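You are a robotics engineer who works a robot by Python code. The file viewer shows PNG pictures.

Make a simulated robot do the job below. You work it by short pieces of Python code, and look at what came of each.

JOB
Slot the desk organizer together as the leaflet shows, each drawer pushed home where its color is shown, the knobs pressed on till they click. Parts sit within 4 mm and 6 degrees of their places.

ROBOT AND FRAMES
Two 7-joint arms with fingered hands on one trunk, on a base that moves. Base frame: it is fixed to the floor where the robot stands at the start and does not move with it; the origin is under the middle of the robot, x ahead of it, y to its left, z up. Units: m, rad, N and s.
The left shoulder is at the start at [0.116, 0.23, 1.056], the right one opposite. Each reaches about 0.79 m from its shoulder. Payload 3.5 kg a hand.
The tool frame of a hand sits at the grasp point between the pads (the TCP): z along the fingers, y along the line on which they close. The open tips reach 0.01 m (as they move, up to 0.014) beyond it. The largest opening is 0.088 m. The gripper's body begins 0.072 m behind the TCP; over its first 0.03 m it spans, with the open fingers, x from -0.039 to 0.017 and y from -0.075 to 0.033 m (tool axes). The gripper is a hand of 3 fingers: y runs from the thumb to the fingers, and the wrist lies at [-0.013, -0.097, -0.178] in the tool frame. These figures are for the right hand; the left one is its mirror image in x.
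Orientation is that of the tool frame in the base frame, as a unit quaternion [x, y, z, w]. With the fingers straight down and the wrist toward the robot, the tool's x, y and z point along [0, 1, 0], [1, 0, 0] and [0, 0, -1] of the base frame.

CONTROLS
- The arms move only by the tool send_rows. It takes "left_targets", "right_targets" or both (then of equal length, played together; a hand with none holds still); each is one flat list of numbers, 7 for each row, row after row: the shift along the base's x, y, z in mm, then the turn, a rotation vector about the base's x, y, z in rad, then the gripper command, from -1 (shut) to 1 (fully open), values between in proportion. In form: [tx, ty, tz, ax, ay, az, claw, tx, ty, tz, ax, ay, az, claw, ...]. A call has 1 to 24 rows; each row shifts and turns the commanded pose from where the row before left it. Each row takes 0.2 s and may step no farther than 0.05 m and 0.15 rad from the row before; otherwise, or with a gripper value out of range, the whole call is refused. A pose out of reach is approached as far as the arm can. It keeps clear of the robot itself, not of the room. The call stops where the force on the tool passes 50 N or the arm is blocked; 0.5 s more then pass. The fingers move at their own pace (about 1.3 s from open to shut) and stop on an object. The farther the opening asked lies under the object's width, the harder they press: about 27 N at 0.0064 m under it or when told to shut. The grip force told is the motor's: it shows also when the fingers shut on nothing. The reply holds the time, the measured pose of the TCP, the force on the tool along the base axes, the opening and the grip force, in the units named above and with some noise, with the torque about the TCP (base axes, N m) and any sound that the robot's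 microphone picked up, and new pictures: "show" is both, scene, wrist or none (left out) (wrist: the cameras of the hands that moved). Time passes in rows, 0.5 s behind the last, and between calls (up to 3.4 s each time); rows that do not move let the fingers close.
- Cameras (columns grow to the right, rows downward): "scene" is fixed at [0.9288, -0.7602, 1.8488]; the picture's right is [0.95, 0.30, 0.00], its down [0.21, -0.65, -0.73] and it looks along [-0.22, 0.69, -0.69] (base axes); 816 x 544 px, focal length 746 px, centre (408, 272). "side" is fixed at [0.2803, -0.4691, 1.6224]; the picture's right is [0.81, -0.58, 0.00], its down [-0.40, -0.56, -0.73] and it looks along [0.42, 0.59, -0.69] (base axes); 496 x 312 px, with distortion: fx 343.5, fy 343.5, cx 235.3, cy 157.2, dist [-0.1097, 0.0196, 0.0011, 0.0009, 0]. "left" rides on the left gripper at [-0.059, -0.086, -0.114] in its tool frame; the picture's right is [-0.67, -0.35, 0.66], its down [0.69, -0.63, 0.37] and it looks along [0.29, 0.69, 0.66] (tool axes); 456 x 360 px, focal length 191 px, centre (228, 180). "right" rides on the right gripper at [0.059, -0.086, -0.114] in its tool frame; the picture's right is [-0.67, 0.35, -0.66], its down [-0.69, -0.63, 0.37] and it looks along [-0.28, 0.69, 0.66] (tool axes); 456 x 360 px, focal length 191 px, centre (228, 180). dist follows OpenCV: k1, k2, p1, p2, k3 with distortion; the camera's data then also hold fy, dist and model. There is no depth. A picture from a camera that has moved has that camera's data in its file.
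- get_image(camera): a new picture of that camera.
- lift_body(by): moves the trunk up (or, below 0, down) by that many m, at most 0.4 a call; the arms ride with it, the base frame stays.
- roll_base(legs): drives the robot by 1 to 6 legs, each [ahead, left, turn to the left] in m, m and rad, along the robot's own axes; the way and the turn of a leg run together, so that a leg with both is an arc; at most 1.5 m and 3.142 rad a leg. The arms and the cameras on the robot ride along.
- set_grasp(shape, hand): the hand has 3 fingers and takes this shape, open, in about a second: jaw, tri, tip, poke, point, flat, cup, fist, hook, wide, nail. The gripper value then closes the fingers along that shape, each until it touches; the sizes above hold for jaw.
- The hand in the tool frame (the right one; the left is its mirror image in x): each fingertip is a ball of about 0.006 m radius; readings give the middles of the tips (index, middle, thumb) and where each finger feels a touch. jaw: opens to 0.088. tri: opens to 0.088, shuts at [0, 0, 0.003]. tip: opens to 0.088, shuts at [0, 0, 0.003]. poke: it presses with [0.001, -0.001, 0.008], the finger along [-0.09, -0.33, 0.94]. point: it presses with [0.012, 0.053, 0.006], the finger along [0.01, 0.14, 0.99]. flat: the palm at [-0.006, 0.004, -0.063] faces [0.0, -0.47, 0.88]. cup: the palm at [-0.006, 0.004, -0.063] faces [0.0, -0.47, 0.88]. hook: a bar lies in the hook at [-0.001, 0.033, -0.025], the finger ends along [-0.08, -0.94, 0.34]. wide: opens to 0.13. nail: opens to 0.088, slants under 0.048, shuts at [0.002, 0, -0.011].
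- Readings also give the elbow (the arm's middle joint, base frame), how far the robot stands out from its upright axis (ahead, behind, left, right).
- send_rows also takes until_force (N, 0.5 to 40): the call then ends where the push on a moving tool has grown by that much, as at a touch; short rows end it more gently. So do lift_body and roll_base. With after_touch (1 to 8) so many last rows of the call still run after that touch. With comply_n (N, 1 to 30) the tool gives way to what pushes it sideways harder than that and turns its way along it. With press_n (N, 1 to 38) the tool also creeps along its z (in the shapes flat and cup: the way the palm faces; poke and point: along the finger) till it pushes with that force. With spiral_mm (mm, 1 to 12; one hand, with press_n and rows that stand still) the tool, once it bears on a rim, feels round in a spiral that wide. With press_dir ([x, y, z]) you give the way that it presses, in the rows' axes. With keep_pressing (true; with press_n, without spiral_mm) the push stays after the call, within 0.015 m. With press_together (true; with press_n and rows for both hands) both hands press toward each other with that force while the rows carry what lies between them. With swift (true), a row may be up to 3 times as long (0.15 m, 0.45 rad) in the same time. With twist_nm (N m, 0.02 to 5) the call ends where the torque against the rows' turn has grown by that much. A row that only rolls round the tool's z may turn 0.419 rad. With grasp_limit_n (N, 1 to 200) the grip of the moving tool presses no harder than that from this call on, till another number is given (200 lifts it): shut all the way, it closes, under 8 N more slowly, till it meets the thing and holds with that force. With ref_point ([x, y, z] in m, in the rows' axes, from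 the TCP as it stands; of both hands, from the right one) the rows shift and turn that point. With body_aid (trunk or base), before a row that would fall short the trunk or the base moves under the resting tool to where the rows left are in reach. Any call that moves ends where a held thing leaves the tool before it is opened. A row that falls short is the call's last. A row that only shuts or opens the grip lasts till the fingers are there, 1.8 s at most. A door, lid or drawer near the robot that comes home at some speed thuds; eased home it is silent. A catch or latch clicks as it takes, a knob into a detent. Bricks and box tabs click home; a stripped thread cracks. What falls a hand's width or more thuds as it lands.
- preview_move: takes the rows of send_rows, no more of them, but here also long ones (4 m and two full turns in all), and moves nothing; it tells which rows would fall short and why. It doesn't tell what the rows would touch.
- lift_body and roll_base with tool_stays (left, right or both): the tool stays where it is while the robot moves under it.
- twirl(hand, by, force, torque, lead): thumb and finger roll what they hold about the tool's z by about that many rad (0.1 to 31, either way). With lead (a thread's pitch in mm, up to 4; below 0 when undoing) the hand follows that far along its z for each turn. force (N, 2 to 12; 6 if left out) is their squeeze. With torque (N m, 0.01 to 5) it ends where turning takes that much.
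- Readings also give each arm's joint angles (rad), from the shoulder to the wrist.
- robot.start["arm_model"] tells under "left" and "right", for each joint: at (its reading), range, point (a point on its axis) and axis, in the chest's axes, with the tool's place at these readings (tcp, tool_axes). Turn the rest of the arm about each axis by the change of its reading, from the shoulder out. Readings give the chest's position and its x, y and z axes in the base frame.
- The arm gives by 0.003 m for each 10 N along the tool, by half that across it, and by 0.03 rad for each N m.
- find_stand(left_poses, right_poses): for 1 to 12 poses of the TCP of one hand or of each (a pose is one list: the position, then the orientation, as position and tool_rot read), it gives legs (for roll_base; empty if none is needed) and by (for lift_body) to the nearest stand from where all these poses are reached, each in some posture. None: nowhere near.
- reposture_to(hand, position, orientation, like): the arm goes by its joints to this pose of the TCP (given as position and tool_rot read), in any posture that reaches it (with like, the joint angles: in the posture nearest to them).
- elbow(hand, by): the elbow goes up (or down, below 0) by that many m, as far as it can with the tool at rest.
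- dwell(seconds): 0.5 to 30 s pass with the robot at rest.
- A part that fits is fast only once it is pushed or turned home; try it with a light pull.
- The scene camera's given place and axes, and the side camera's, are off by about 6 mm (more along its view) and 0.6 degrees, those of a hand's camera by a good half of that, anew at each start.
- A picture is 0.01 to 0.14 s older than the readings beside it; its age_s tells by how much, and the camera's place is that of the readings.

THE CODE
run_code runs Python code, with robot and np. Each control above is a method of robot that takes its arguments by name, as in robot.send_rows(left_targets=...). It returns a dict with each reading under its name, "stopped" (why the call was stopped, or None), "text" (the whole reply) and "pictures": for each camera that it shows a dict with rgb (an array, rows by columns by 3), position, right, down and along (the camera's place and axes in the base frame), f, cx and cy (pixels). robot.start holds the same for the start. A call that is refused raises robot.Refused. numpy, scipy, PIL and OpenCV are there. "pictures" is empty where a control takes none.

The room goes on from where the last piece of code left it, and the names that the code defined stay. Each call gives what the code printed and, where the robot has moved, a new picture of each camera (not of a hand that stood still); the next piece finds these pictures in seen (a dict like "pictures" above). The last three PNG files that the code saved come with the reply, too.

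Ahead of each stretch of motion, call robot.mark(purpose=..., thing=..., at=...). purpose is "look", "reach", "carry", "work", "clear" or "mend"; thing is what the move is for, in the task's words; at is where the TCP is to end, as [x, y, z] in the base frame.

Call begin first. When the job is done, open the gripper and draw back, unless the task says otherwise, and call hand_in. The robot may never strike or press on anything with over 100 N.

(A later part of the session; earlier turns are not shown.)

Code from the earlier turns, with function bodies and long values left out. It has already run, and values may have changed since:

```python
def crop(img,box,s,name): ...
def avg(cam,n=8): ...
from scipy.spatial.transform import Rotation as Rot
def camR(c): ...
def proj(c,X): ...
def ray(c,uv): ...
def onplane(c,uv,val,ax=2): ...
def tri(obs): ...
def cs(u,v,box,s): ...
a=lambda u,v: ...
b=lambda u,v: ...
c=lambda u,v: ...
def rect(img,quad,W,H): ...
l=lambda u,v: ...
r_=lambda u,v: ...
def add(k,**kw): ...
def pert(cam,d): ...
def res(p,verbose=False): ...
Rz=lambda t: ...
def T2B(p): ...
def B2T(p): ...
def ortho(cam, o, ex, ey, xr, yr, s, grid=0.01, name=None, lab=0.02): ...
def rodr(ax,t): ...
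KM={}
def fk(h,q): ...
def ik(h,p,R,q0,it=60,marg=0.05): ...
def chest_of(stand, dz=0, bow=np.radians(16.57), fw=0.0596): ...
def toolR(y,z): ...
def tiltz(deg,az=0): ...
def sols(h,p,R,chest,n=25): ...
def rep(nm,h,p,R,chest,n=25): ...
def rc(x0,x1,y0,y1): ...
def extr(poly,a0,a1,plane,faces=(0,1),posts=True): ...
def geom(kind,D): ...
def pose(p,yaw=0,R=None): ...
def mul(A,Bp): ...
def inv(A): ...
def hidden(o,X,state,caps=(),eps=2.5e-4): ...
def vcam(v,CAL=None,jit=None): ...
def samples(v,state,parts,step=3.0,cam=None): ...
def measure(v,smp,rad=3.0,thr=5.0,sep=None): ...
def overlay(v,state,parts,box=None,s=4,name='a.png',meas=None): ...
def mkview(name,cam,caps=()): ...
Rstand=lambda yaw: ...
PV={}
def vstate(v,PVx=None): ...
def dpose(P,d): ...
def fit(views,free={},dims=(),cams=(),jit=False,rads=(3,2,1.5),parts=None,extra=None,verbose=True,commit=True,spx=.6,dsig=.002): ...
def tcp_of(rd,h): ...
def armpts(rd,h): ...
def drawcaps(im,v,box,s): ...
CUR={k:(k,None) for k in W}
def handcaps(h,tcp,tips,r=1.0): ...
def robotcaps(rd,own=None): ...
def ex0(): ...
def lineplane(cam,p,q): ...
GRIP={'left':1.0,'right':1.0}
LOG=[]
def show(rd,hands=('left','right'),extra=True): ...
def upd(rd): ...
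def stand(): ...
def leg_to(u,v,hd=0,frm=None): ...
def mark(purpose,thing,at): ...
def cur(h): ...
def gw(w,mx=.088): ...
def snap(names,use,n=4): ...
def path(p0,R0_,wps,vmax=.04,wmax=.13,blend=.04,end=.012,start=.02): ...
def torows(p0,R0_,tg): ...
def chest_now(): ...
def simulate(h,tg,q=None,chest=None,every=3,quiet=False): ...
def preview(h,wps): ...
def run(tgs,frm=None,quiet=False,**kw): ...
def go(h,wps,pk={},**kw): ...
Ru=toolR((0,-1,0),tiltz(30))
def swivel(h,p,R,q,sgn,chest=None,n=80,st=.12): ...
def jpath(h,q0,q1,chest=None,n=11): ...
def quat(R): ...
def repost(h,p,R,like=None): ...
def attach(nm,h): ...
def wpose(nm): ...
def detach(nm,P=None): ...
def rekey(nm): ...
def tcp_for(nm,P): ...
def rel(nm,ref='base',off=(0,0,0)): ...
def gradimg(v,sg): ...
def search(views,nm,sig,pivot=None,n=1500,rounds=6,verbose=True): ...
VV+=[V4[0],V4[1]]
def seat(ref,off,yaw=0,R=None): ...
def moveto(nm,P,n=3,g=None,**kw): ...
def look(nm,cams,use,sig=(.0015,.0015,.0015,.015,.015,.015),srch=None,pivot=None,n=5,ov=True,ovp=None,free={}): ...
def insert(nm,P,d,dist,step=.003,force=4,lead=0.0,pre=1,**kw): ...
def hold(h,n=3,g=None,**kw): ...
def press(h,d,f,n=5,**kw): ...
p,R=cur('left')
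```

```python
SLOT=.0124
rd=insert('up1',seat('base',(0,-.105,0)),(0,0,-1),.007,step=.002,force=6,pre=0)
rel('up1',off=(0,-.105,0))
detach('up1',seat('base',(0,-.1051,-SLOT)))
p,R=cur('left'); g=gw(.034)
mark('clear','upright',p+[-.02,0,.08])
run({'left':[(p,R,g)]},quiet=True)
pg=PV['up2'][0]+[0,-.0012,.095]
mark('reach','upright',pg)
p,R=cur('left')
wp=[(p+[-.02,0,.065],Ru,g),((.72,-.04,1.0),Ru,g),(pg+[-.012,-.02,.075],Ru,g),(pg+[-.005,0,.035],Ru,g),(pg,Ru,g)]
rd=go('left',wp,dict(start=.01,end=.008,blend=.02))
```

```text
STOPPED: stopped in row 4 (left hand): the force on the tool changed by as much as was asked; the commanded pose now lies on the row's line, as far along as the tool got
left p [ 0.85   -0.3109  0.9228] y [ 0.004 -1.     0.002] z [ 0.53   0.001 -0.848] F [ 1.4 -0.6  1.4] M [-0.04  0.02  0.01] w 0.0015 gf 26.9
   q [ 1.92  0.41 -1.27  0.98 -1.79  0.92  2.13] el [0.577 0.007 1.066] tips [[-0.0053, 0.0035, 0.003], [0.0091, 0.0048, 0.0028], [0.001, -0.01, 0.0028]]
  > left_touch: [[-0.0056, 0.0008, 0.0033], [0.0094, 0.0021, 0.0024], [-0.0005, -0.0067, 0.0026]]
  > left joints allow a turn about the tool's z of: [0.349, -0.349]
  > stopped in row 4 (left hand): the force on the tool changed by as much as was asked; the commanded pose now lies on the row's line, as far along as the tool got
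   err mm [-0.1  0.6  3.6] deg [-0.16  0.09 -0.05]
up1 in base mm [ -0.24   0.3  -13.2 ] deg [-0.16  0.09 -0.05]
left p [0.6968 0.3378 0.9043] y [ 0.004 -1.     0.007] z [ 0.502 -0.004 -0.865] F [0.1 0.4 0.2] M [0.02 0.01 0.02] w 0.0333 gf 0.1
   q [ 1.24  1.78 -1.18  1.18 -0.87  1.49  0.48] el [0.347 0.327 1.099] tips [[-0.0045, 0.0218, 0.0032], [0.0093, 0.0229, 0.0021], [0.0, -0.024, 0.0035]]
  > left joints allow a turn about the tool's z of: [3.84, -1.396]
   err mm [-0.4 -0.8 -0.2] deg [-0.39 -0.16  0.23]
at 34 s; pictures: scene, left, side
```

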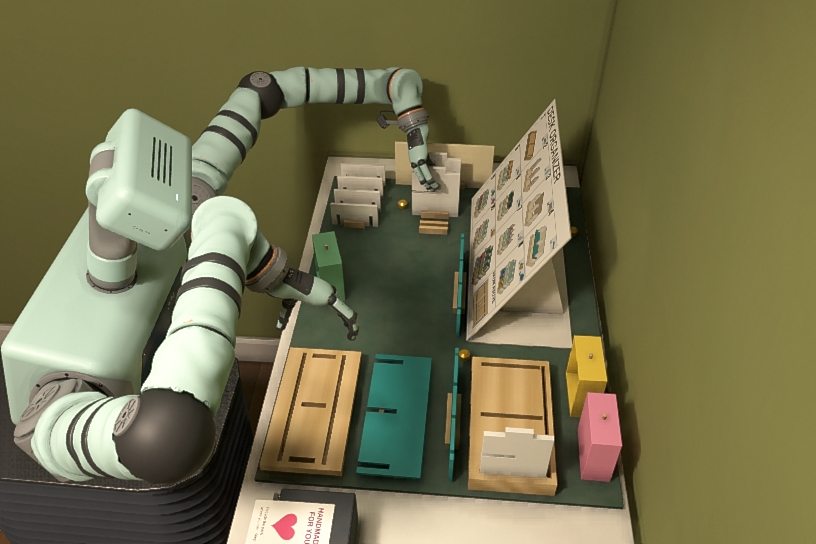

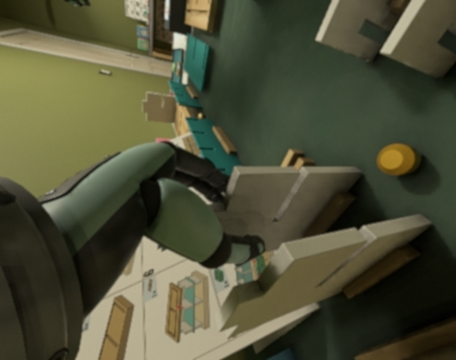

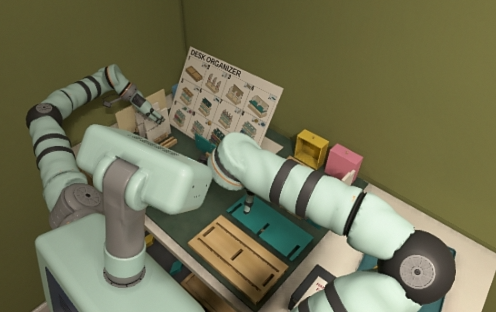

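```python
Vs=snap(['left','scene','right'],['up1','up2','up3','base','s1','s2','longA','longB','pink','shelf','top','yellow'])
fit(Vs,{CUR['up1'][0]:(.001,.001,.001,.02,.01,.01),'up2':(.001,.001,.001,0,0,.005),'base':(.001,.001,0,0,0,.005)},rads=(2.5,1.5),jit=True)
rel('up1',off=(0,-.105,0)); VV.append(Vs[0]); KN2=Vs[0]
crop(Vs[0]['cam']['rgb'],(360,125,440,195),12,'c.png')
pg=np.array([PV['up2'][0][0],PV['up2'][0][1]-.0015,cur('left')[0][2]])
rd=run({'left':[(pg,Ru,gw(.014)),(pg,Ru,-1),(pg,Ru,-1)]})
attach('up2','left')
if rd['left_gripper_force']>15 and 'left_touch' in rd['text']:
    pt=tcp_for('up2',seat('base',(-.001,-.001,.008)))[0]
    wp=[(pg+[0,0,.045],Ru,-1),(pg+[0,-.05,.085],Ru,-1),((.715,-.03,.995),Ru,-1),((.845,-.19,.99),Ru,-1),(pt,Ru,-1)]
    mark('carry','upright',pt-[0,0,.02])
    rd=go('left',wp,dict(start=.008,blend=.025,end=.008))
    Vs=look('up2',['left','scene'],['up2','base','up1','pink','yellow','longB'],srch=(.002,.002,.002,.025,.025,.025),pivot=(0,0,.095)); rel('up2')
```

```text
views: [('left', 606, 0.38), ('scene', 1002, 0.15), ('right', 792, 0.11)]
up1#23 [ 0.8529 -0.3087  0.8279] rv [ 0.3 -0.1 -0.2] moved [-0.7  0.2 -0.   0.3 -0.1 -0.2] sd [0.5 0.6 0.7 0.4 0.3 0.3]
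up2 [0.6973 0.34   0.8097] rv [ 0.   0.  -0.2] moved [ 0.1  0.2  0.2  0.   0.  -0.2] sd [0.2 0.2 0.2 0.  0.  0.2]
base [ 0.8535 -0.2039  0.8403] rv [ 0.  0. -0.] moved [-0.1 -0.   0.   0.   0.  -0. ] sd [0.2 0.1 0.  0.  0.  0.1]
up1 in base mm [ -0.58   0.15 -12.43] deg [ 0.26 -0.11 -0.16]
left p [0.6951 0.3373 0.9055] y [ 0.001 -1.    -0.005] z [ 0.5    0.005 -0.866] F [-0.2 -0.2  0.2] M [-0.03 -0.04  0.  ] w 0.0014 gf 27.4
   q [ 1.25  1.78 -1.18  1.17 -0.88  1.49  0.48] el [0.348 0.325 1.101] tips [[-0.0069, 0.0074, 0.003], [0.0092, 0.0072, 0.0041], [0.0003, -0.0081, 0.0032]]
  > left_mean force: [-0.03, 0.72, 0.54]
  > left_touch: [[-0.007, 0.0037, 0.0031], [0.0102, 0.005, 0.0045], [-0.0003, -0.0043, 0.0036]]
  > right_mean force: [0.37, 0.18, -0.03]
  > left joints allow a turn about the tool's z of: [3.84, -1.396]
   err mm [-2.1 -1.2  1.2] deg [0.28 0.03 0.04]
left p [ 0.8517 -0.2085  0.9437] y [-0.005 -1.    -0.   ] z [ 0.499 -0.002 -0.867] F [ 0.   0.5 -1.2] M [0.03 0.   0.  ] w 0.0002 gf 27.2
   q [ 1.86  0.7  -1.23  1.21 -1.7   1.02  2.01] el [0.573 0.095 1.079] tips [[-0.0045, 0.0067, 0.003], [0.009, 0.0044, 0.0027], [-0.0017, -0.0065, 0.0031]]
  > left_touch: [[-0.0054, 0.0039, 0.0028], [0.009, 0.0013, 0.0025], [-0.0018, -0.0034, 0.0029]]
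  > left joints allow a turn about the tool's z of: [0.698, -0.524]
  > the right wrist leant on something, up to 11 N
   err mm [ 1.3 -0.9 -0.5] deg [ 0.01  0.05 -0.27]
search up2 220.2 -> 426.4 [-1.3  1.3 -0.6  0.9 -1.7 -6.4]
views: [('left', 746, 0.22), ('scene', 477, 0.17)]
up2#25 [-0.0492  0.0048  0.0823] rv [171.  -13.5  49.1] moved [ 0.3  1.7  0.4  0.1 -0.4 -2.5] sd [0.2 0.2 0.2 0.2 0.1 0.2]
up2 in base mm [-3.35 -9.44  7.44] deg [-3.77  2.12  7.71]
at 40 s; pictures: scene, left, side, c.png, a.png, b.png
```

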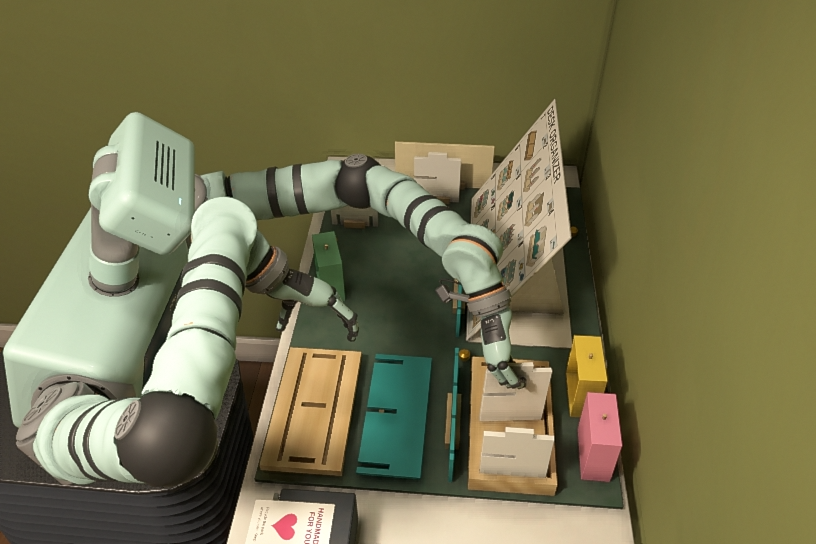

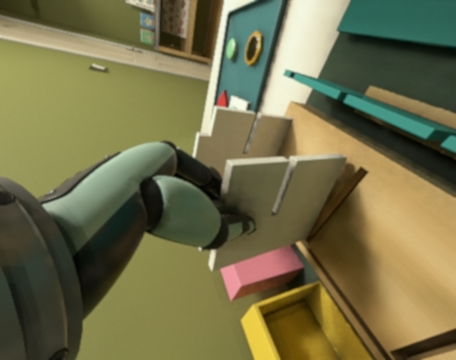

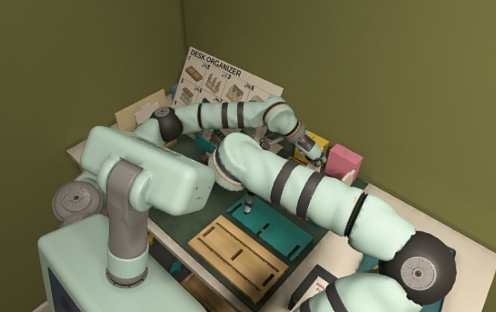

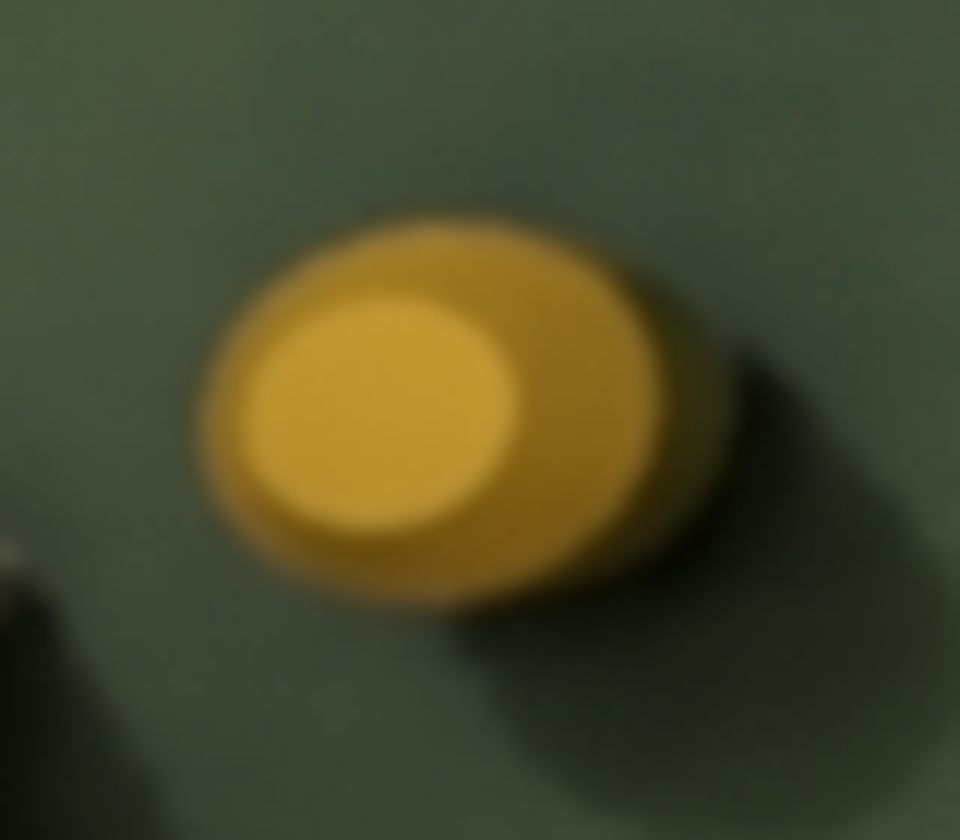

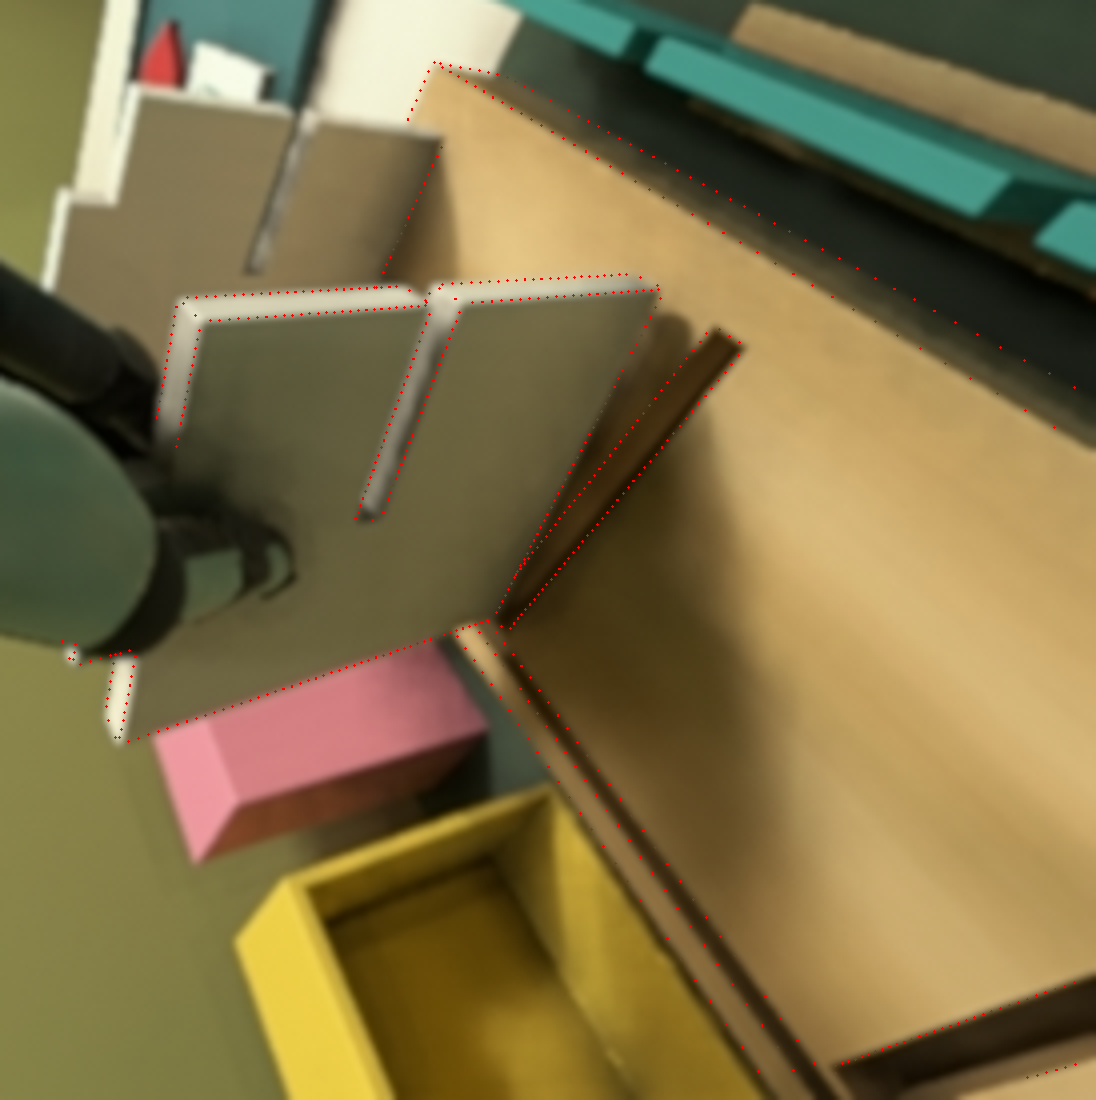

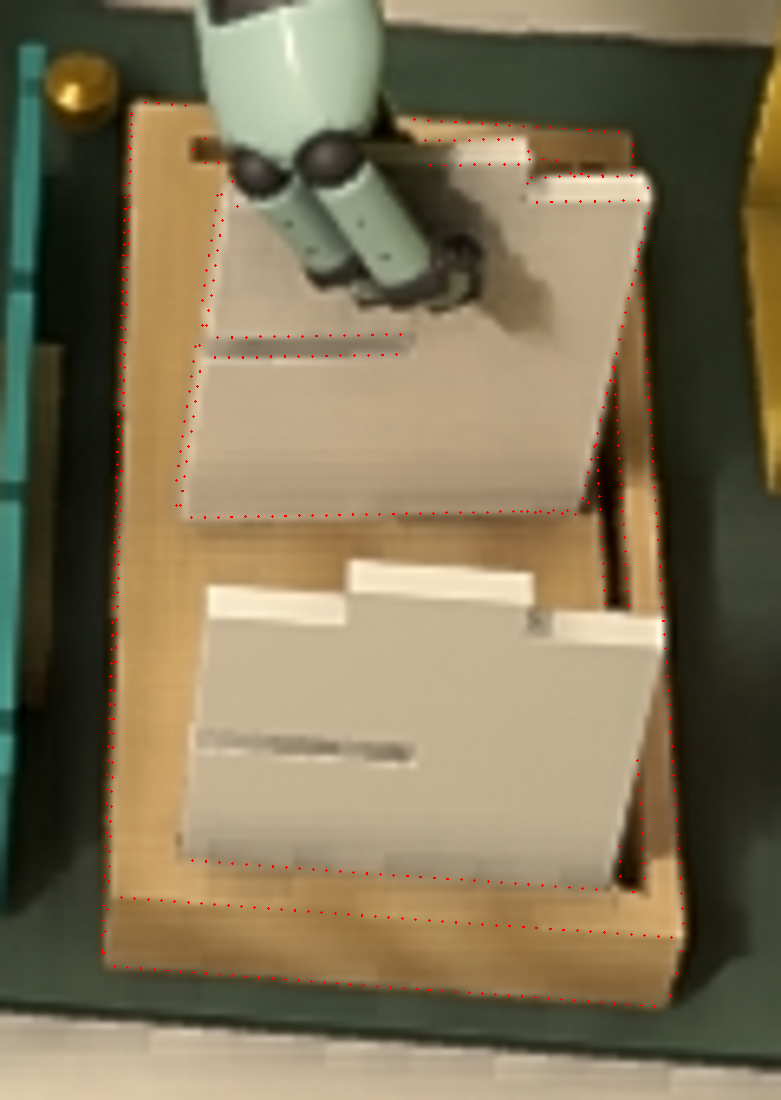

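```python
for L_ in LOG[-6:]:
    print(L_['time_s'],L_['chest position'],np.round(L_['chest axes'][0],3),L_['right_position'],L_['right_joint angles'],L_['left_elbow'],L_['trunk travel left (down, up)'],'leant' in L_['text'])
print(LOG[-1]['text'])
crop(avg('side')['rgb'],(60,80,340,280),4,'a.png'); crop(avg('scene')['rgb'],(60,90,400,360),3.5,'b.png')
```

```text
25.1 [0.2557, -0.1483, 1.0357] [ 0.937  0.197 -0.289] [0.5995, -0.1264, 1.0738] [2.477, 1.045, -1.283, 2.197, -2.086, 1.986, -2.089] [0.5634, 0.1192, 1.0692] [-0.123, 0.331] False
26.6 [0.2555, -0.1483, 1.0357] [ 0.937  0.197 -0.289] [0.5994, -0.1263, 1.0737] [2.477, 1.045, -1.283, 2.197, -2.086, 1.984, -2.089] [0.5639, 0.1247, 1.066] [-0.123, 0.331] False
28.2 [0.2556, -0.1482, 1.0357] [ 0.937  0.197 -0.289] [0.5994, -0.1263, 1.0738] [2.477, 1.045, -1.283, 2.197, -2.086, 1.986, -2.089] [0.5639, 0.1247, 1.066] [-0.123, 0.331] False
34.0 [0.2528, -0.1463, 1.0379] [ 0.938  0.197 -0.284] [0.5985, -0.124, 1.0724] [2.464, 1.045, -1.286, 2.201, -2.091, 1.977, -2.086] [0.2733, 0.3907, 1.0988] [-0.123, 0.331] False
35.9 [0.2527, -0.1463, 1.0379] [ 0.938  0.197 -0.284] [0.5984, -0.1239, 1.0725] [2.464, 1.045, -1.286, 2.201, -2.091, 1.977, -2.086] [0.2739, 0.3896, 1.1007] [-0.123, 0.331] False
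40.4 [0.2559, -0.1483, 1.0358] [ 0.937  0.197 -0.29 ] [0.6006, -0.1253, 1.0731] [2.478, 1.045, -1.283, 2.196, -2.086, 1.986, -2.091] [0.5414, 0.2106, 1.0786] [-0.123, 0.331] True
time_s: 40.4
left_position: [0.8763, -0.03, 0.9437]
left_tool_rot: [0.961, 0.097, 0.257, -0.026]
left_ft_force: [-0.1, 0.5, -1.2]
left_ft_torque: [0.03, 0.01, 0.0]
left_grip_width: 0.0002
left_gripper_force: 27.2
left_shape: jaw
left_fingertips: [[-0.0045, 0.0067, 0.003], [0.009, 0.0044, 0.0027], [-0.0017, -0.0065, 0.0031]]
left_touch: [[-0.0054, 0.0039, 0.0028], [0.009, 0.0013, 0.0025], [-0.0018, -0.0034, 0.0029]]
left_joint angles: [1.862, 0.698, -1.227, 1.208, -1.705, 1.016, 2.009]
left_elbow: [0.5414, 0.2106, 1.0786]
right_position: [0.6006, -0.1253, 1.0731]
right_tool_rot: [0.631, 0.776, -0.002, 0.0]
right_ft_force: [0.5, -0.3, 0.0]
right_ft_torque: [-0.01, 0.02, 0.01]
right_grip_width: 0.0875
right_gripper_force: 0.0
right_shape: jaw
right_fingertips: [[0.005, 0.0494, 0.0014], [-0.0087, 0.0498, 0.0022], [0.0002, -0.0497, 0.001]]
right_joint angles: [2.478, 1.045, -1.283, 2.196, -2.086, 1.986, -2.091]
right_elbow: [0.5811, -0.4368, 1.245]
left joints allow a turn about the tool's z of: [0.698, -0.524]
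the right wrist leant on something, up to 11 N
trunk travel left (down, up): [-0.123, 0.331]
robot x, y, heading: [0.1966, -0.1608, 0.207]
stands out: [0.711, 0.264, 0.36, 0.407]
chest position: [0.2559, -0.1483, 1.0358]
chest axes: [[0.9367, 0.1967, -0.2896], [-0.2054, 0.9787, 0.0002], [0.2835, 0.0593, 0.9571]]
at 40 s; pictures: a.png, b.png
```

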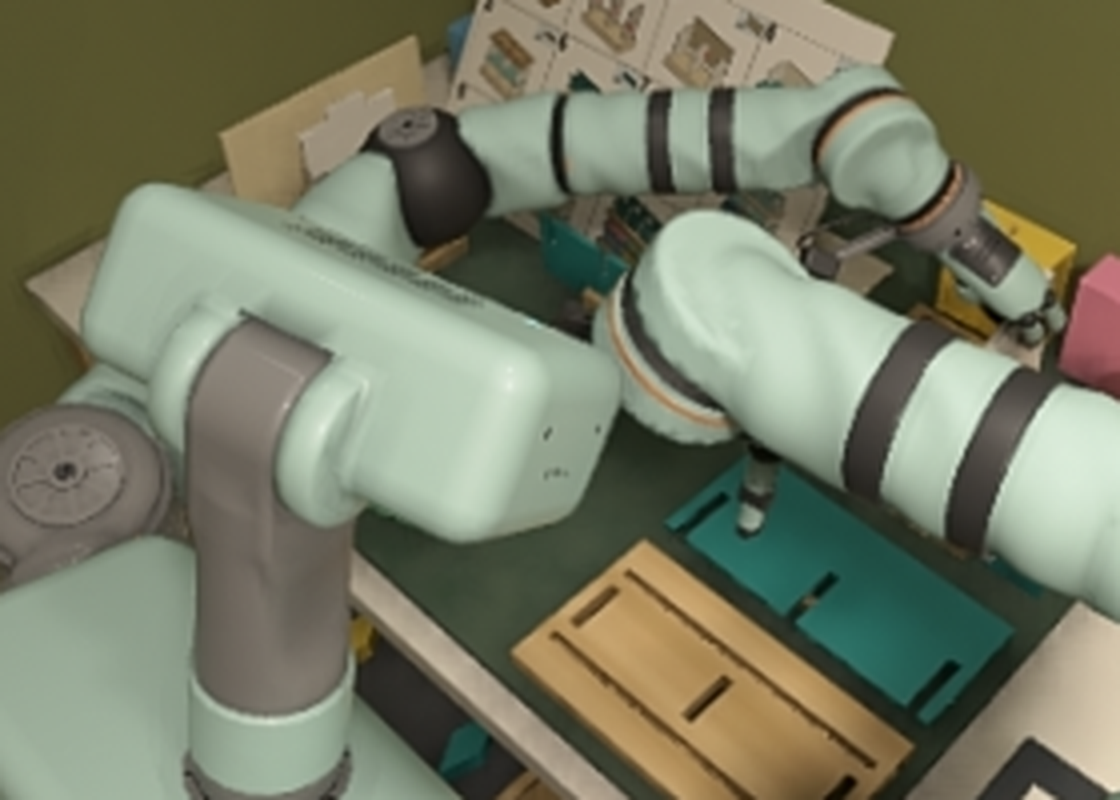

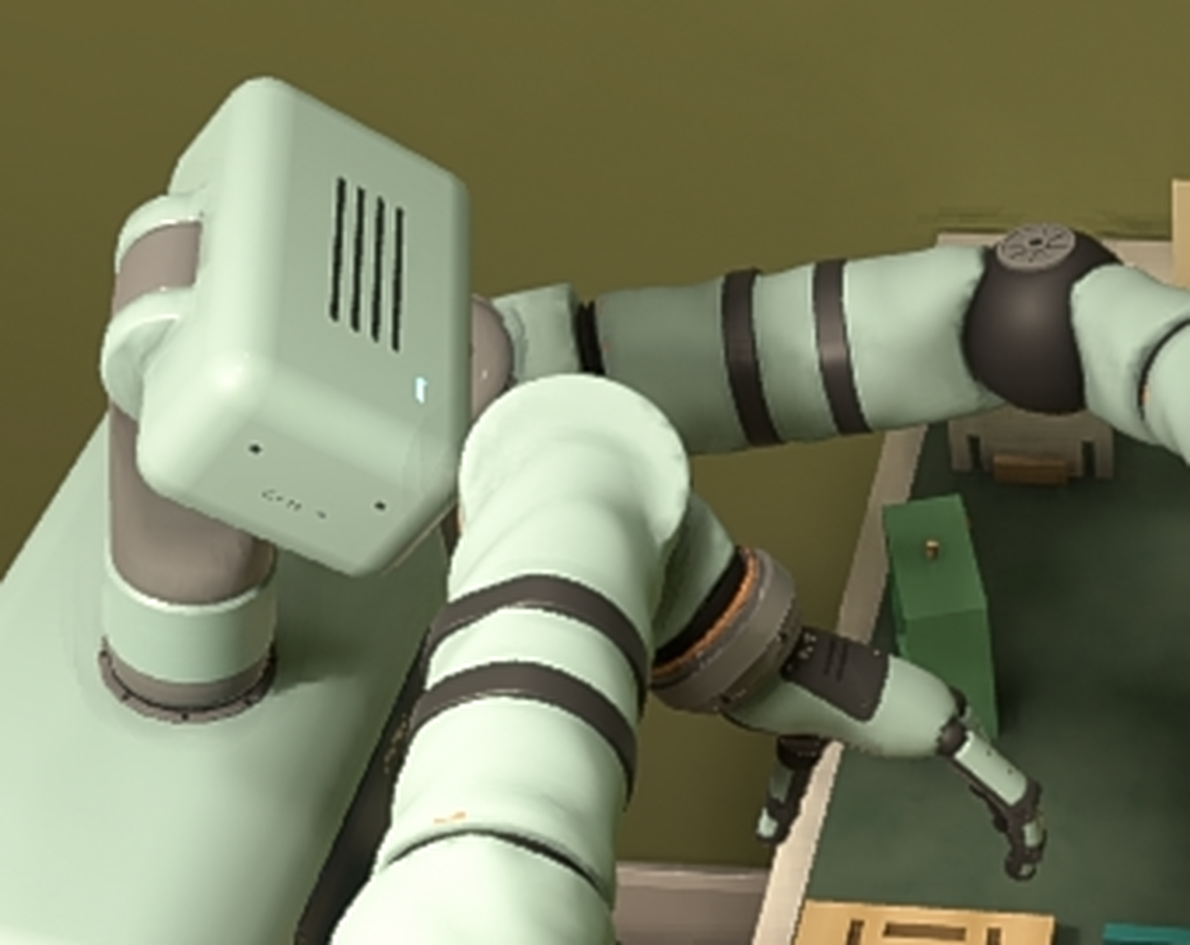

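```python
Rd=lambda deg,t=0,az=0: toolR((np.cos(np.radians(deg)),np.sin(np.radians(deg)),0),tiltz(t,az))   # closing line (thumb->fingers) at deg from desk-ahead
park=((.61,-.37,1.02),Rd(80),1)
wpR=[park,((.664,-.25,.93),Rd(150),1),((.664,-.225,.88),Rd(180),1),((.664,-.225,.825),Rd(180),1),((.63,-.225,.93),Rd(180),1),((.6,-.2,.93),Rd(90),1),((.68,-.18,.9),Rd(0),1),((.835,-.18,.893),Rd(0),1)]
preview('right',wpR); simulate('right',path(*cur('right'),wpR),every=4)
```

```text
right hand would fall short: row 1, 2, 3, 4, 5, 6, 7 (row 1: joint 7 at its end (1 is at the shoulder); short by 0.056 m and 0.576 rad; the last pose is in reach with the trunk moved by 0.05 m; with body_aid the robot looks for a place from which the rows are in reach)
right fingertips at the last pose, as now bent (base frame): [[0.898, 0.009, 0.893], [0.902, -0.005, 0.892], [0.803, -0.016, 0.893]]
0 ok [ 0.564 -0.251  1.071] q [ 2.44  1.08 -1.27  2.21 -2.08  1.93 -2.14] el [ 0.48 -0.56  1.24] wr [ 0.47 -0.27  1.25]
4 ok [ 0.581 -0.295  1.052] q [ 2.18  1.36 -1.15  2.28 -1.89  1.54 -2.63] el [ 0.46 -0.64  1.18] wr [ 0.51 -0.36  1.23]
6 FAIL [ 0.59  -0.318  1.042] q [ 2.11  1.48 -1.18  2.24 -1.67  1.34 -2.95] el [ 0.43 -0.66  1.17] wr [ 0.53 -0.4   1.22]
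7 FAIL [ 0.595 -0.33   1.037] q [ 2.06  1.51 -1.18  2.2  -1.57  1.3  -2.95] el [ 0.43 -0.67  1.16] wr [ 0.55 -0.42  1.22]
8 FAIL [ 0.599 -0.341  1.032] q [ 1.83  1.49 -0.94  2.14 -1.55  1.39 -2.95] el [ 0.44 -0.67  1.13] wr [ 0.57 -0.43  1.21]
9 FAIL [ 0.603 -0.353  1.027] q [ 1.65  1.43 -0.76  2.07 -1.56  1.5  -2.95] el [ 0.45 -0.67  1.1 ] wr [ 0.59 -0.45  1.21]
10 FAIL [ 0.608 -0.362  1.022] q [ 1.57  1.38 -0.68  1.98 -1.56  1.6  -2.95] el [ 0.46 -0.67  1.09] wr [ 0.61 -0.46  1.2 ]
11 FAIL [ 0.613 -0.361  1.015] q [ 1.56  1.31 -0.68  1.91 -1.57  1.67 -2.95] el [ 0.47 -0.66  1.08] wr [ 0.63 -0.45  1.2 ]
12 FAIL [ 0.618 -0.351  1.006] q [ 1.58  1.24 -0.73  1.83 -1.57  1.71 -2.95] el [ 0.49 -0.65  1.07] wr [ 0.65 -0.44  1.19]
13 FAIL [ 0.624 -0.339  0.997] q [ 1.62  1.16 -0.79  1.74 -1.57  1.75 -2.95] el [ 0.51 -0.63  1.07] wr [ 0.68 -0.42  1.18]
14 FAIL [ 0.63  -0.326  0.987] q [ 1.66  1.07 -0.85  1.65 -1.57  1.8  -2.95] el [ 0.53 -0.61  1.07] wr [ 0.7  -0.4   1.17]
15 FAIL [ 0.635 -0.314  0.978] q [ 1.7   0.99 -0.93  1.54 -1.57  1.85 -2.95] el [ 0.54 -0.58  1.07] wr [ 0.72 -0.38  1.16]
16 FAIL [ 0.641 -0.301  0.968] q [ 1.75  0.9  -1.01  1.41 -1.57  1.9  -2.95] el [ 0.55 -0.56  1.07] wr [ 0.75 -0.36  1.14]
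17 FAIL [ 0.647 -0.289  0.959] q [ 1.8   0.8  -1.1   1.26 -1.57  1.96 -2.95] el [ 0.57 -0.52  1.07] wr [ 0.77 -0.33  1.13]
18 FAIL [ 0.652 -0.276  0.949] q [ 1.85  0.68 -1.21  1.07 -1.57  2.04 -2.95] el [ 0.58 -0.49  1.07] wr [ 0.8  -0.31  1.11]
19 FAIL [ 0.658 -0.263  0.94 ] q [ 1.9   0.54 -1.35  0.82 -1.56  2.13 -2.95] el [ 0.58 -0.44  1.07] wr [ 0.82 -0.28  1.08]
20 ok [ 0.662 -0.252  0.93 ] q [ 1.9   0.78 -1.31  1.34 -1.45  2.02  0.87] el [ 0.57 -0.51  1.09] wr [ 0.75 -0.29  1.11]
24 ok [ 0.664 -0.227  0.876] q [ 1.96  0.55 -1.53  1.14 -1.58  2.22  0.26] el [ 0.58 -0.44  1.08] wr [ 0.76 -0.22  1.05]
28 ok [ 0.636 -0.225  0.912] q [ 2.    0.61 -1.47  1.29 -1.55  2.23  0.35] el [ 0.58 -0.45  1.1 ] wr [ 0.73 -0.21  1.09]
32 ok [ 0.621 -0.218  0.93 ] q [ 1.88  0.73 -1.25  1.47 -1.44  1.95  1.02] el [ 0.57 -0.5   1.08] wr [ 0.71 -0.25  1.11]
36 ok [ 0.611 -0.209  0.93 ] q [ 1.76  0.85 -1.11  1.72 -1.44  1.57  1.74] el [ 0.56 -0.54  1.06] wr [ 0.68 -0.28  1.11]
40 ok [ 0.602 -0.201  0.93 ] q [ 1.73  0.95 -1.08  1.97 -1.63  1.27  2.51] el [ 0.55 -0.57  1.07] wr [ 0.62 -0.3   1.11]
43 FAIL [ 0.616 -0.196  0.924] q [ 1.56  0.86 -0.87  2.05 -2.11  1.48  2.95] el [ 0.55 -0.56  1.02] wr [ 0.6  -0.29  1.1 ]
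44 ok [ 0.622 -0.194  0.922] q [ 1.43  0.72 -0.7   2.06 -2.4   1.74  2.95] el [ 0.55 -0.54  0.97] wr [ 0.59 -0.29  1.1 ]
46 FAIL [ 0.635 -0.191  0.917] q [ 1.34  0.55 -0.58  2.07 -2.81  2.07  2.95] el [ 0.55 -0.5   0.93] wr [ 0.58 -0.27  1.09]
47 FAIL [ 0.642 -0.19   0.914] q [ 1.35  0.55 -0.61  2.07 -2.81  2.11  2.95] el [ 0.55 -0.5   0.93] wr [ 0.58 -0.27  1.09]
48 FAIL [ 0.648 -0.188  0.912] q [ 1.36  0.54 -0.64  2.07 -2.81  2.15  2.95] el [ 0.55 -0.5   0.93] wr [ 0.58 -0.26  1.09]
49 FAIL [ 0.655 -0.186  0.909] q [ 1.38  0.54 -0.67  2.06 -2.81  2.19  2.95] el [ 0.56 -0.5   0.94] wr [ 0.57 -0.25  1.09]
50 FAIL [ 0.661 -0.185  0.907] q [ 1.4   0.54 -0.69  2.05 -2.81  2.23  2.95] el [ 0.56 -0.49  0.94] wr [ 0.57 -0.25  1.09]
51 FAIL [ 0.668 -0.183  0.905] q [ 1.42  0.54 -0.71  2.04 -2.81  2.28  2.95] el [ 0.56 -0.49  0.94] wr [ 0.57 -0.24  1.09]
52 FAIL [ 0.675 -0.181  0.902] q [ 1.44  0.54 -0.73  2.02 -2.81  2.32  2.95] el [ 0.56 -0.49  0.95] wr [ 0.58 -0.24  1.09]
53 FAIL [ 0.693 -0.18   0.9  ] q [ 1.46  0.53 -0.74  1.96 -2.81  2.31  2.95] el [ 0.57 -0.48  0.95] wr [ 0.59 -0.23  1.09]
54 FAIL [ 0.725 -0.18   0.898] q [ 1.47  0.5  -0.74  1.84 -2.81  2.22  2.95] el [ 0.57 -0.48  0.95] wr [ 0.62 -0.23  1.09]
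55 FAIL [ 0.764 -0.18   0.896] q [ 1.49  0.46 -0.73  1.68 -2.81  2.1   2.95] el [ 0.57 -0.46  0.96] wr [ 0.66 -0.22  1.08]
56 FAIL [ 0.8   -0.18   0.895] q [ 1.52  0.42 -0.72  1.5  -2.81  1.98  2.95] el [ 0.57 -0.45  0.96] wr [ 0.69 -0.21  1.08]
57 FAIL [ 0.823 -0.18   0.894] q [ 1.55  0.39 -0.72  1.37 -2.81  1.89  2.95] el [ 0.57 -0.44  0.97] wr [ 0.72 -0.21  1.07]
58 FAIL [ 0.835 -0.18   0.893] q [ 1.56  0.37 -0.72  1.3  -2.81  1.85  2.95] el [ 0.57 -0.43  0.97] wr [ 0.73 -0.21  1.07]
at 40 s; pictures: scene, side
```

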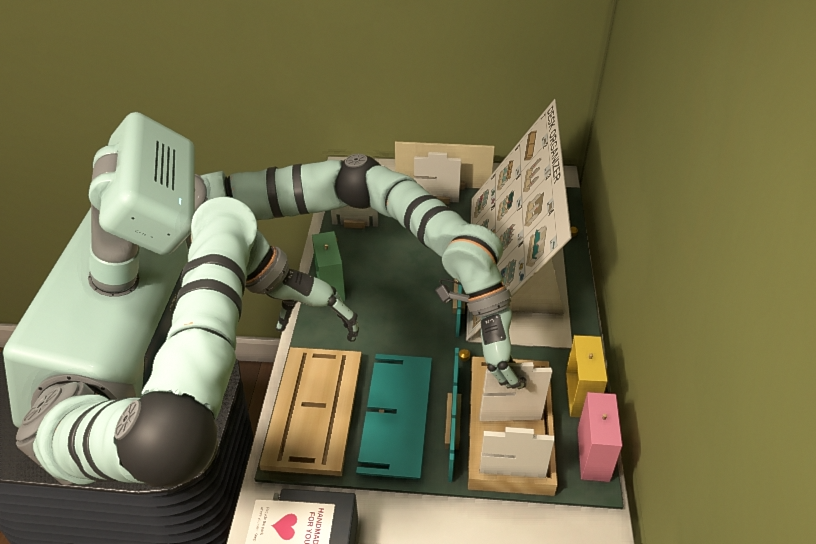

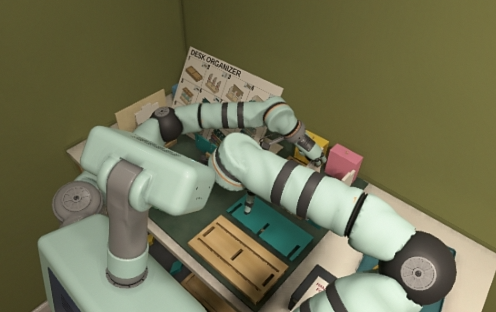

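```python
src=r'''
def meet(pts,axs):
    A=sum(np.eye(3)-np.outer(a,a) for a in axs); b=sum((np.eye(3)-np.outer(a,a))@p for p,a in zip(pts,axs)); return np.linalg.solve(A,b)
for h in KM: m=KM[h]; m['S']=meet(m['pt'][:3],m['ax'][:3]); m['Wc']=meet(m['pt'][4:],m['ax'][4:])
def vrot(ax,t):
    K=np.array([[0,-ax[2],ax[1]],[ax[2],0,-ax[0]],[-ax[1],ax[0],0]]); t=np.asarray(t)[...,None,None]; return np.eye(3)+np.sin(t)*K+(1-np.cos(t))*(K@K)
def sp1(ax,p,q):
    p=p-(p@ax)[...,None]*ax; q=q-(q@ax)[...,None]*ax; return np.arctan2(np.cross(p,q)@ax,(p*q).sum(-1))
def dec3(R,a1,a2,a3):
    q=R@a3; c=a1@a2; al=(c*(a2@a3)-q@a1)/(c*c-1); be=(c*(q@a1)-a2@a3)/(c*c-1); cr=np.cross(a1,a2)
    g2=(1-al**2-be**2-2*al*be*c)/(cr@cr); out=[]
    for s in (1,-1):
        z=al[:,None]*a1+be[:,None]*a2+(s*np.sqrt(np.maximum(g2,0)))[:,None]*cr
        t2=sp1(a2,np.tile(a3,(len(z),1)),z); t1=sp1(a1,z,q); Rr=np.transpose(vrot(a1,t1)@vrot(a2,t2),(0,2,1))@R
        e=np.cross(a3,a2); t3=sp1(a3,np.tile(e,(len(z),1)),Rr@e); t=np.c_[t1,t2,t3]; t[g2<0]=np.nan; out.append(t)
    return out
def allik(h,p,R,chest,n=72):
    m=KM[h]; cp,cR=chest; pc=cR.T@(np.array(p)-cp); Rc=cR.T@R@m['R'].T; Wd=pc+Rc@(m['Wc']-m['tcp']); S_=m['S']; D_=np.linalg.norm(Wd-S_)
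    q4=np.linspace(.03,2.52,250); w4=(vrot(m['ax'][3],q4-m['at'][3])@(m['Wc']-m['pt'][3]))+m['pt'][3]; dd=np.linalg.norm(w4-S_,axis=1); k=dd.argmax()
    if D_>dd[k] or D_<dd[-1]: return np.zeros((0,7)),np.zeros((0,3)),Wd@cR.T+cp
    a4=np.interp(-D_,-dd[k:],q4[k:]); R4=rodr(m['ax'][3],a4-m['at'][3]); w0=R4@(m['Wc']-m['pt'][3])+m['pt'][3]-S_
    Rref=Rot.align_vectors([Wd-S_],[w0])[0].as_matrix(); Rs=vrot((Wd-S_)/D_,np.linspace(0,2*np.pi,n,endpoint=False))@Rref
    el=(Rs@(m['pt'][3]-S_)+S_)@cR.T+cp; Rw=np.transpose(Rs@R4,(0,2,1))@Rc; Q=[];E=[]
    for a in dec3(Rs,*m['ax'][:3]):
        for b in dec3(Rw,*m['ax'][4:]):
            q=np.c_[a+m['at'][:3],np.full(n,a4),b+m['at'][4:]]; mid=m['lim'].mean(1); q=(q-mid+np.pi)%(2*np.pi)+mid-np.pi
            ok=((q>m['lim'][:,0]+.03)&(q<m['lim'][:,1]-.03)).all(1); Q.append(q[ok]); E.append(el[ok])
    return np.vstack(Q),np.vstack(E),Wd@cR.T+cp
def plan(h,tg,chest=None,q0=None,zmin=.97,every=4,branch=None,quiet=False,vmax=.48):
    chest=chest or chest_now(); lim=KM[h]['lim']; sgn=1 if h=='left' else -1; layers=[]; prevQ=None if q0 is None else np.array([q0]); prevC=np.zeros(1)
    for i,(p,R,g) in enumerate(tg):
        Q,E,Wp=allik(h,p,R,chest); Ec=(E-chest[0])@chest[1]
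        ok=((E[:,2]>zmin)|(E[:,0]<.37))&(Q[:,1]>0.0)&(Q[:,2]<1.0)&(E[:,1]<vmax)
        if branch: ok&=Q[:,5]*branch>0
        Q,E=Q[ok],E[ok]
        if not len(Q):
            if not quiet: print('no posture at',i,np.round(p,3),'wrist',Wp.round(3))
            return None
        mg=np.minimum(Q-lim[:,0],lim[:,1]-Q).min(1); c=np.maximum(0,.6-mg)**2*.3
        if prevQ is None: C=c; bk=np.zeros(len(Q),int)
        else:
            d=np.abs(Q[:,None]-prevQ[None]); M=(d**2).sum(2)+1e3*(d.max(2)>.75)+prevC[None]; bk=M.argmin(1); C=M.min(1)+c
        layers.append((Q,E,bk,Wp,mg)); prevQ,prevC=Q,C
    j=prevC.argmin(); cost=prevC[j]; seq=[]
    for Q,E,bk,Wp,mg in layers[::-1]: seq.append((Q[j],E[j],Wp,mg[j])); j=bk[j]
    seq=seq[::-1]
    if not quiet:
        print('cost %.2f min margin %.2f'%(cost,min(s[3] for s in seq)))
        for i,s in enumerate(seq):
            if every and (i%every==0 or i==len(seq)-1): print('  ',i,np.round(tg[i][0],3),s[0].round(2),'el',s[1].round(2),'wr',s[2].round(2))
    return cost,seq
'''
open('lib7.py','w').write(src); exec(src)
for h,sg in (('right',-1),('right',1),('left',1),('left',-1)):
  for br in (1,-1):
    print('==',h,sg,br)
    w=[((.64,-.225,.92),Rd(180),1),((.61,-.2,.93),Rd(90*sg),1),((.68,-.18,.9),Rd(0),1),((.835,-.18,.893),Rd(0),1)]
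    plan(h,path(np.array((.664,-.225,.825)),Rd(180),w),branch=br,every=7)
```

```text
== right -1 1
cost 0.60 min margin 0.49
   0 [ 0.659 -0.225  0.844] [ 2.06  0.51 -1.83  1.15 -1.28  2.    0.21] el [ 0.57 -0.42  1.11] wr [ 0.76 -0.21  1.02]
   7 [ 0.628 -0.215  0.924] [ 2.3   0.46 -1.85  1.27 -1.54  2.35 -0.39] el [ 0.55 -0.39  1.17] wr [ 0.7  -0.15  1.1 ]
   14 [ 0.612 -0.201  0.929] [ 2.42  0.42 -1.79  1.54 -1.87  2.31 -0.96] el [ 0.53 -0.37  1.2 ] wr [ 0.61 -0.1   1.11]
   21 [ 0.647 -0.189  0.914] [ 2.46  0.51 -1.82  1.79 -2.06  1.85 -1.33] el [ 0.53 -0.39  1.21] wr [ 0.57 -0.13  1.09]
   28 [ 0.726 -0.18   0.898] [ 2.32  0.66 -1.86  1.74 -2.17  1.28 -1.81] el [ 0.55 -0.44  1.19] wr [ 0.63 -0.19  1.08]
   32 [ 0.835 -0.18   0.893] [ 2.13  0.53 -1.75  1.21 -2.09  1.22 -2.21] el [ 0.57 -0.42  1.13] wr [ 0.74 -0.19  1.07]
== right -1 -1
no posture at 12 [ 0.616 -0.205  0.928] wrist [ 0.634 -0.109  1.106]
== right 1 1
cost 1025.26 min margin 0.07
   0 [ 0.659 -0.225  0.844] [ 2.11  0.5  -1.91  1.15 -1.19  1.97  0.19] el [ 0.57 -0.41  1.12] wr [ 0.76 -0.21  1.02]
   7 [ 0.628 -0.215  0.924] [ 2.33  0.75 -1.97  1.5  -0.72  1.5   0.92] el [ 0.54 -0.47  1.19] wr [ 0.71 -0.26  1.1 ]
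   14 [ 0.612 -0.201  0.929] [ 2.51  0.93 -2.09  1.94 -0.56  0.63  2.06] el [ 0.5  -0.52  1.23] wr [ 0.63 -0.3   1.11]
   21 [ 0.647 -0.189  0.914] [ 2.71  0.76 -2.26  2.07 -1.81  0.4  -2.02] el [ 0.48 -0.46  1.27] wr [ 0.58 -0.26  1.09]
   28 [ 0.726 -0.18   0.898] [ 2.45  0.61 -2.01  1.74 -2.02  1.12 -1.72] el [ 0.53 -0.42  1.22] wr [ 0.63 -0.19  1.08]
   32 [ 0.835 -0.18   0.893] [ 2.23  0.5  -1.92  1.21 -1.92  1.1  -2.15] el [ 0.56 -0.41  1.15] wr [ 0.74 -0.19  1.07]
== right 1 -1
cost 1025.57 min margin 0.05
   0 [ 0.659 -0.225  0.844] [ 2.34  0.34 -2.39  1.15 -2.67 -1.83 -2.01] el [ 0.55 -0.36  1.16] wr [ 0.76 -0.21  1.02]
   7 [ 0.628 -0.215  0.924] [ 2.54  0.62 -2.31  1.5  -2.67 -1.46 -1.62] el [ 0.52 -0.43  1.23] wr [ 0.71 -0.26  1.1 ]
   14 [ 0.612 -0.201  0.929] [ 2.76  0.76 -2.43  1.94 -2.7  -0.61 -1.34] el [ 0.47 -0.46  1.28] wr [ 0.63 -0.3   1.11]
   21 [ 0.647 -0.189  0.914] [ 2.5   0.88 -2.01  2.07  1.56 -0.66  1.31] el [ 0.51 -0.5   1.23] wr [ 0.58 -0.26  1.09]
   28 [ 0.726 -0.18   0.898] [ 2.39  0.64 -1.94  1.74  1.71 -1.2   2.04] el [ 0.54 -0.43  1.2 ] wr [ 0.63 -0.19  1.08]
   32 [ 0.835 -0.18   0.893] [ 2.18  0.52 -1.84  1.21  1.77 -1.16  1.6 ] el [ 0.57 -0.41  1.14] wr [ 0.74 -0.19  1.07]
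== left 1 1
cost 0.62 min margin 0.51
   0 [ 0.659 -0.225  0.844] [ 2.14  0.29 -1.98  0.93 -1.09  2.01  0.14] el [ 0.57 -0.04  1.11] wr [ 0.76 -0.24  1.02]
   7 [ 0.628 -0.215  0.924] [ 2.37  0.3  -1.96  1.11 -1.39  2.33 -0.45] el [ 0.54 -0.05  1.17] wr [ 0.7  -0.28  1.1 ]
   14 [ 0.612 -0.201  0.929] [ 2.43  0.38 -1.8   1.49 -1.84  2.3  -0.96] el [ 0.53 -0.04  1.2 ] wr [ 0.61 -0.3   1.11]
   21 [ 0.647 -0.189  0.914] [ 2.42  0.55 -1.8   1.82 -2.11  1.88 -1.34] el [0.53 0.01 1.21] wr [ 0.57 -0.25  1.09]
   28 [ 0.726 -0.18   0.898] [ 2.23  0.76 -1.78  1.81 -2.27  1.35 -1.86] el [0.55 0.09 1.17] wr [ 0.63 -0.17  1.08]
   32 [ 0.835 -0.18   0.893] [ 2.14  0.61 -1.78  1.29 -2.09  1.18 -2.19] el [0.57 0.05 1.14] wr [ 0.74 -0.17  1.07]
== left 1 -1
no posture at 13 [ 0.614 -0.203  0.929] wrist [ 0.619 -0.3    1.107]
== left -1 1
cost 1022.33 min margin 0.03
   0 [ 0.659 -0.225  0.844] [ 2.14  0.29 -1.98  0.93 -1.09  2.01  0.14] el [ 0.57 -0.04  1.11] wr [ 0.76 -0.24  1.02]
   7 [ 0.628 -0.215  0.924] [ 2.33  0.63 -1.96  1.4  -0.67  1.48  0.95] el [0.55 0.05 1.19] wr [ 0.71 -0.17  1.1 ]
   14 [ 0.612 -0.201  0.929] [ 2.5   0.89 -2.08  1.91 -0.56  0.62  2.08] el [0.5  0.12 1.23] wr [ 0.63 -0.11  1.11]
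   21 [ 0.647 -0.189  0.914] [ 2.89  0.6  -2.52  2.08 -1.98  0.08 -1.57] el [0.45 0.02 1.3 ] wr [ 0.58 -0.11  1.09]
   28 [ 0.726 -0.18   0.898] [ 2.44  0.69 -2.03  1.81 -2.07  1.1  -1.72] el [0.53 0.06 1.22] wr [ 0.63 -0.17  1.08]
   32 [ 0.835 -0.18   0.893] [ 2.28  0.56 -2.04  1.29 -1.83  0.99 -2.11] el [0.56 0.03 1.17] wr [ 0.74 -0.17  1.07]
== left -1 -1
cost 1026.20 min margin 0.07
   0 [ 0.659 -0.225  0.844] [ 2.27  0.21 -2.29  0.93 -2.63 -1.95 -1.85] el [ 0.55 -0.07  1.13] wr [ 0.76 -0.24  1.02]
   7 [ 0.628 -0.215  0.924] [ 2.52  0.52 -2.29  1.4  -2.62 -1.46 -1.59] el [0.52 0.01 1.23] wr [ 0.71 -0.17  1.1 ]
   14 [ 0.612 -0.201  0.929] [ 2.75  0.72 -2.41  1.91 -2.68 -0.6  -1.34] el [0.48 0.06 1.28] wr [ 0.63 -0.11  1.11]
   21 [ 0.647 -0.189  0.914] [ 2.53  0.89 -2.07  2.08  1.54 -0.61  1.29] el [0.5  0.12 1.24] wr [ 0.58 -0.11  1.09]
   28 [ 0.726 -0.18   0.898] [ 2.44  0.69 -2.03  1.81  1.67 -1.1   2.02] el [0.53 0.06 1.22] wr [ 0.63 -0.17  1.08]
   32 [ 0.835 -0.18   0.893] [ 2.28  0.56 -2.04  1.29  1.83 -0.99  1.56] el [0.56 0.03 1.17] wr [ 0.74 -0.17  1.07]
at 40 s; pictures: none, as the robot has not moved
```

```python
mark('mend','right wrist clear of the head, upright squared',(.62,-.43,1.03))
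tR=path(*cur('right'),[((.62,-.43,1.03),Rd(-15),1)])
p1,R1=tcp_for('up2',seat('base',(0,0,.005)))
tL=path(*cur('left'),[(p1,R1,-1)],vmax=.012,start=.008,end=.006,wmax=.05)
print(len(tR),len(tL))
rd=run({'left':tL,'right':tR})
Vs=look('up2',['left','scene','right'],['up2','base','up1','pink','yellow','longB'],srch=(.0015,.0015,.0015,.015,.015,.015),pivot=(0,0,.095)); rel('up2')
```

```text
7 4
left p [ 0.8519 -0.2036  0.9396] y [-0.135 -0.988 -0.071] z [ 0.533 -0.012 -0.846] F [-0.1 -0.3 -0.2] M [-0.01  0.04  0.  ] w 0.0002 gf 26.4
   q [ 1.86  0.69 -1.23  1.17 -1.65  1.08  1.78] el [0.574 0.097 1.078] tips [[-0.0045, 0.0067, 0.003], [0.0102, 0.0063, 0.0031], [-0.0005, -0.0067, 0.0026]]
right p [ 0.6195 -0.4284  1.0301] y [ 0.966 -0.257 -0.   ] z [ 0.001  0.006 -1.   ] F [-0.3  0.2  0.2] M [0.02 0.02 0.  ] w 0.0875 gf 0.1
   q [ 2.29  1.6  -1.42  2.32 -2.22  1.89 -2.28] el [ 0.397 -0.673  1.178] tips [[0.005, 0.0494, 0.0014], [-0.0087, 0.0498, 0.0022], [0.0002, -0.0497, 0.001]]
  > left_touch: [[-0.0051, 0.0043, 0.0033], [0.0089, 0.0034, 0.0029], [0.0003, -0.004, 0.003]]
  > left joints allow a turn about the tool's z of: [0.698, -0.873]
  > right joints allow a turn about the tool's z of: [5.411, -0.698]
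  > the right wrist leant on something, up to 9 N
   err mm [ 0.2  1.8 -1.8] deg [ 0.15 -0.21  0.15]
   err mm [-0.5  1.6  0.1] deg [ 0.32 -0.08  0.12]
search up2 361.2 -> 564.3 [ 1.9  0.7  0.7  0.9 -0.1  3.7]
views: [('left', 695, 0.21), ('scene', 478, 0.16), ('right', 338, 0.18)]
up2#26 [-0.0478  0.0003  0.0821] rv [-172.3    6.7  -49.6] moved [-0.2 -0.7 -1.  -0.1 -0.1  1.1] sd [0.2 0.2 0.2 0.1 0.1 0.1]
up2 in base mm [2.16 6.35 4.51] deg [ 3.41 -0.24 -3.46]
at 43 s; pictures: scene, right, left, side, a.png, b.png, c.png
```

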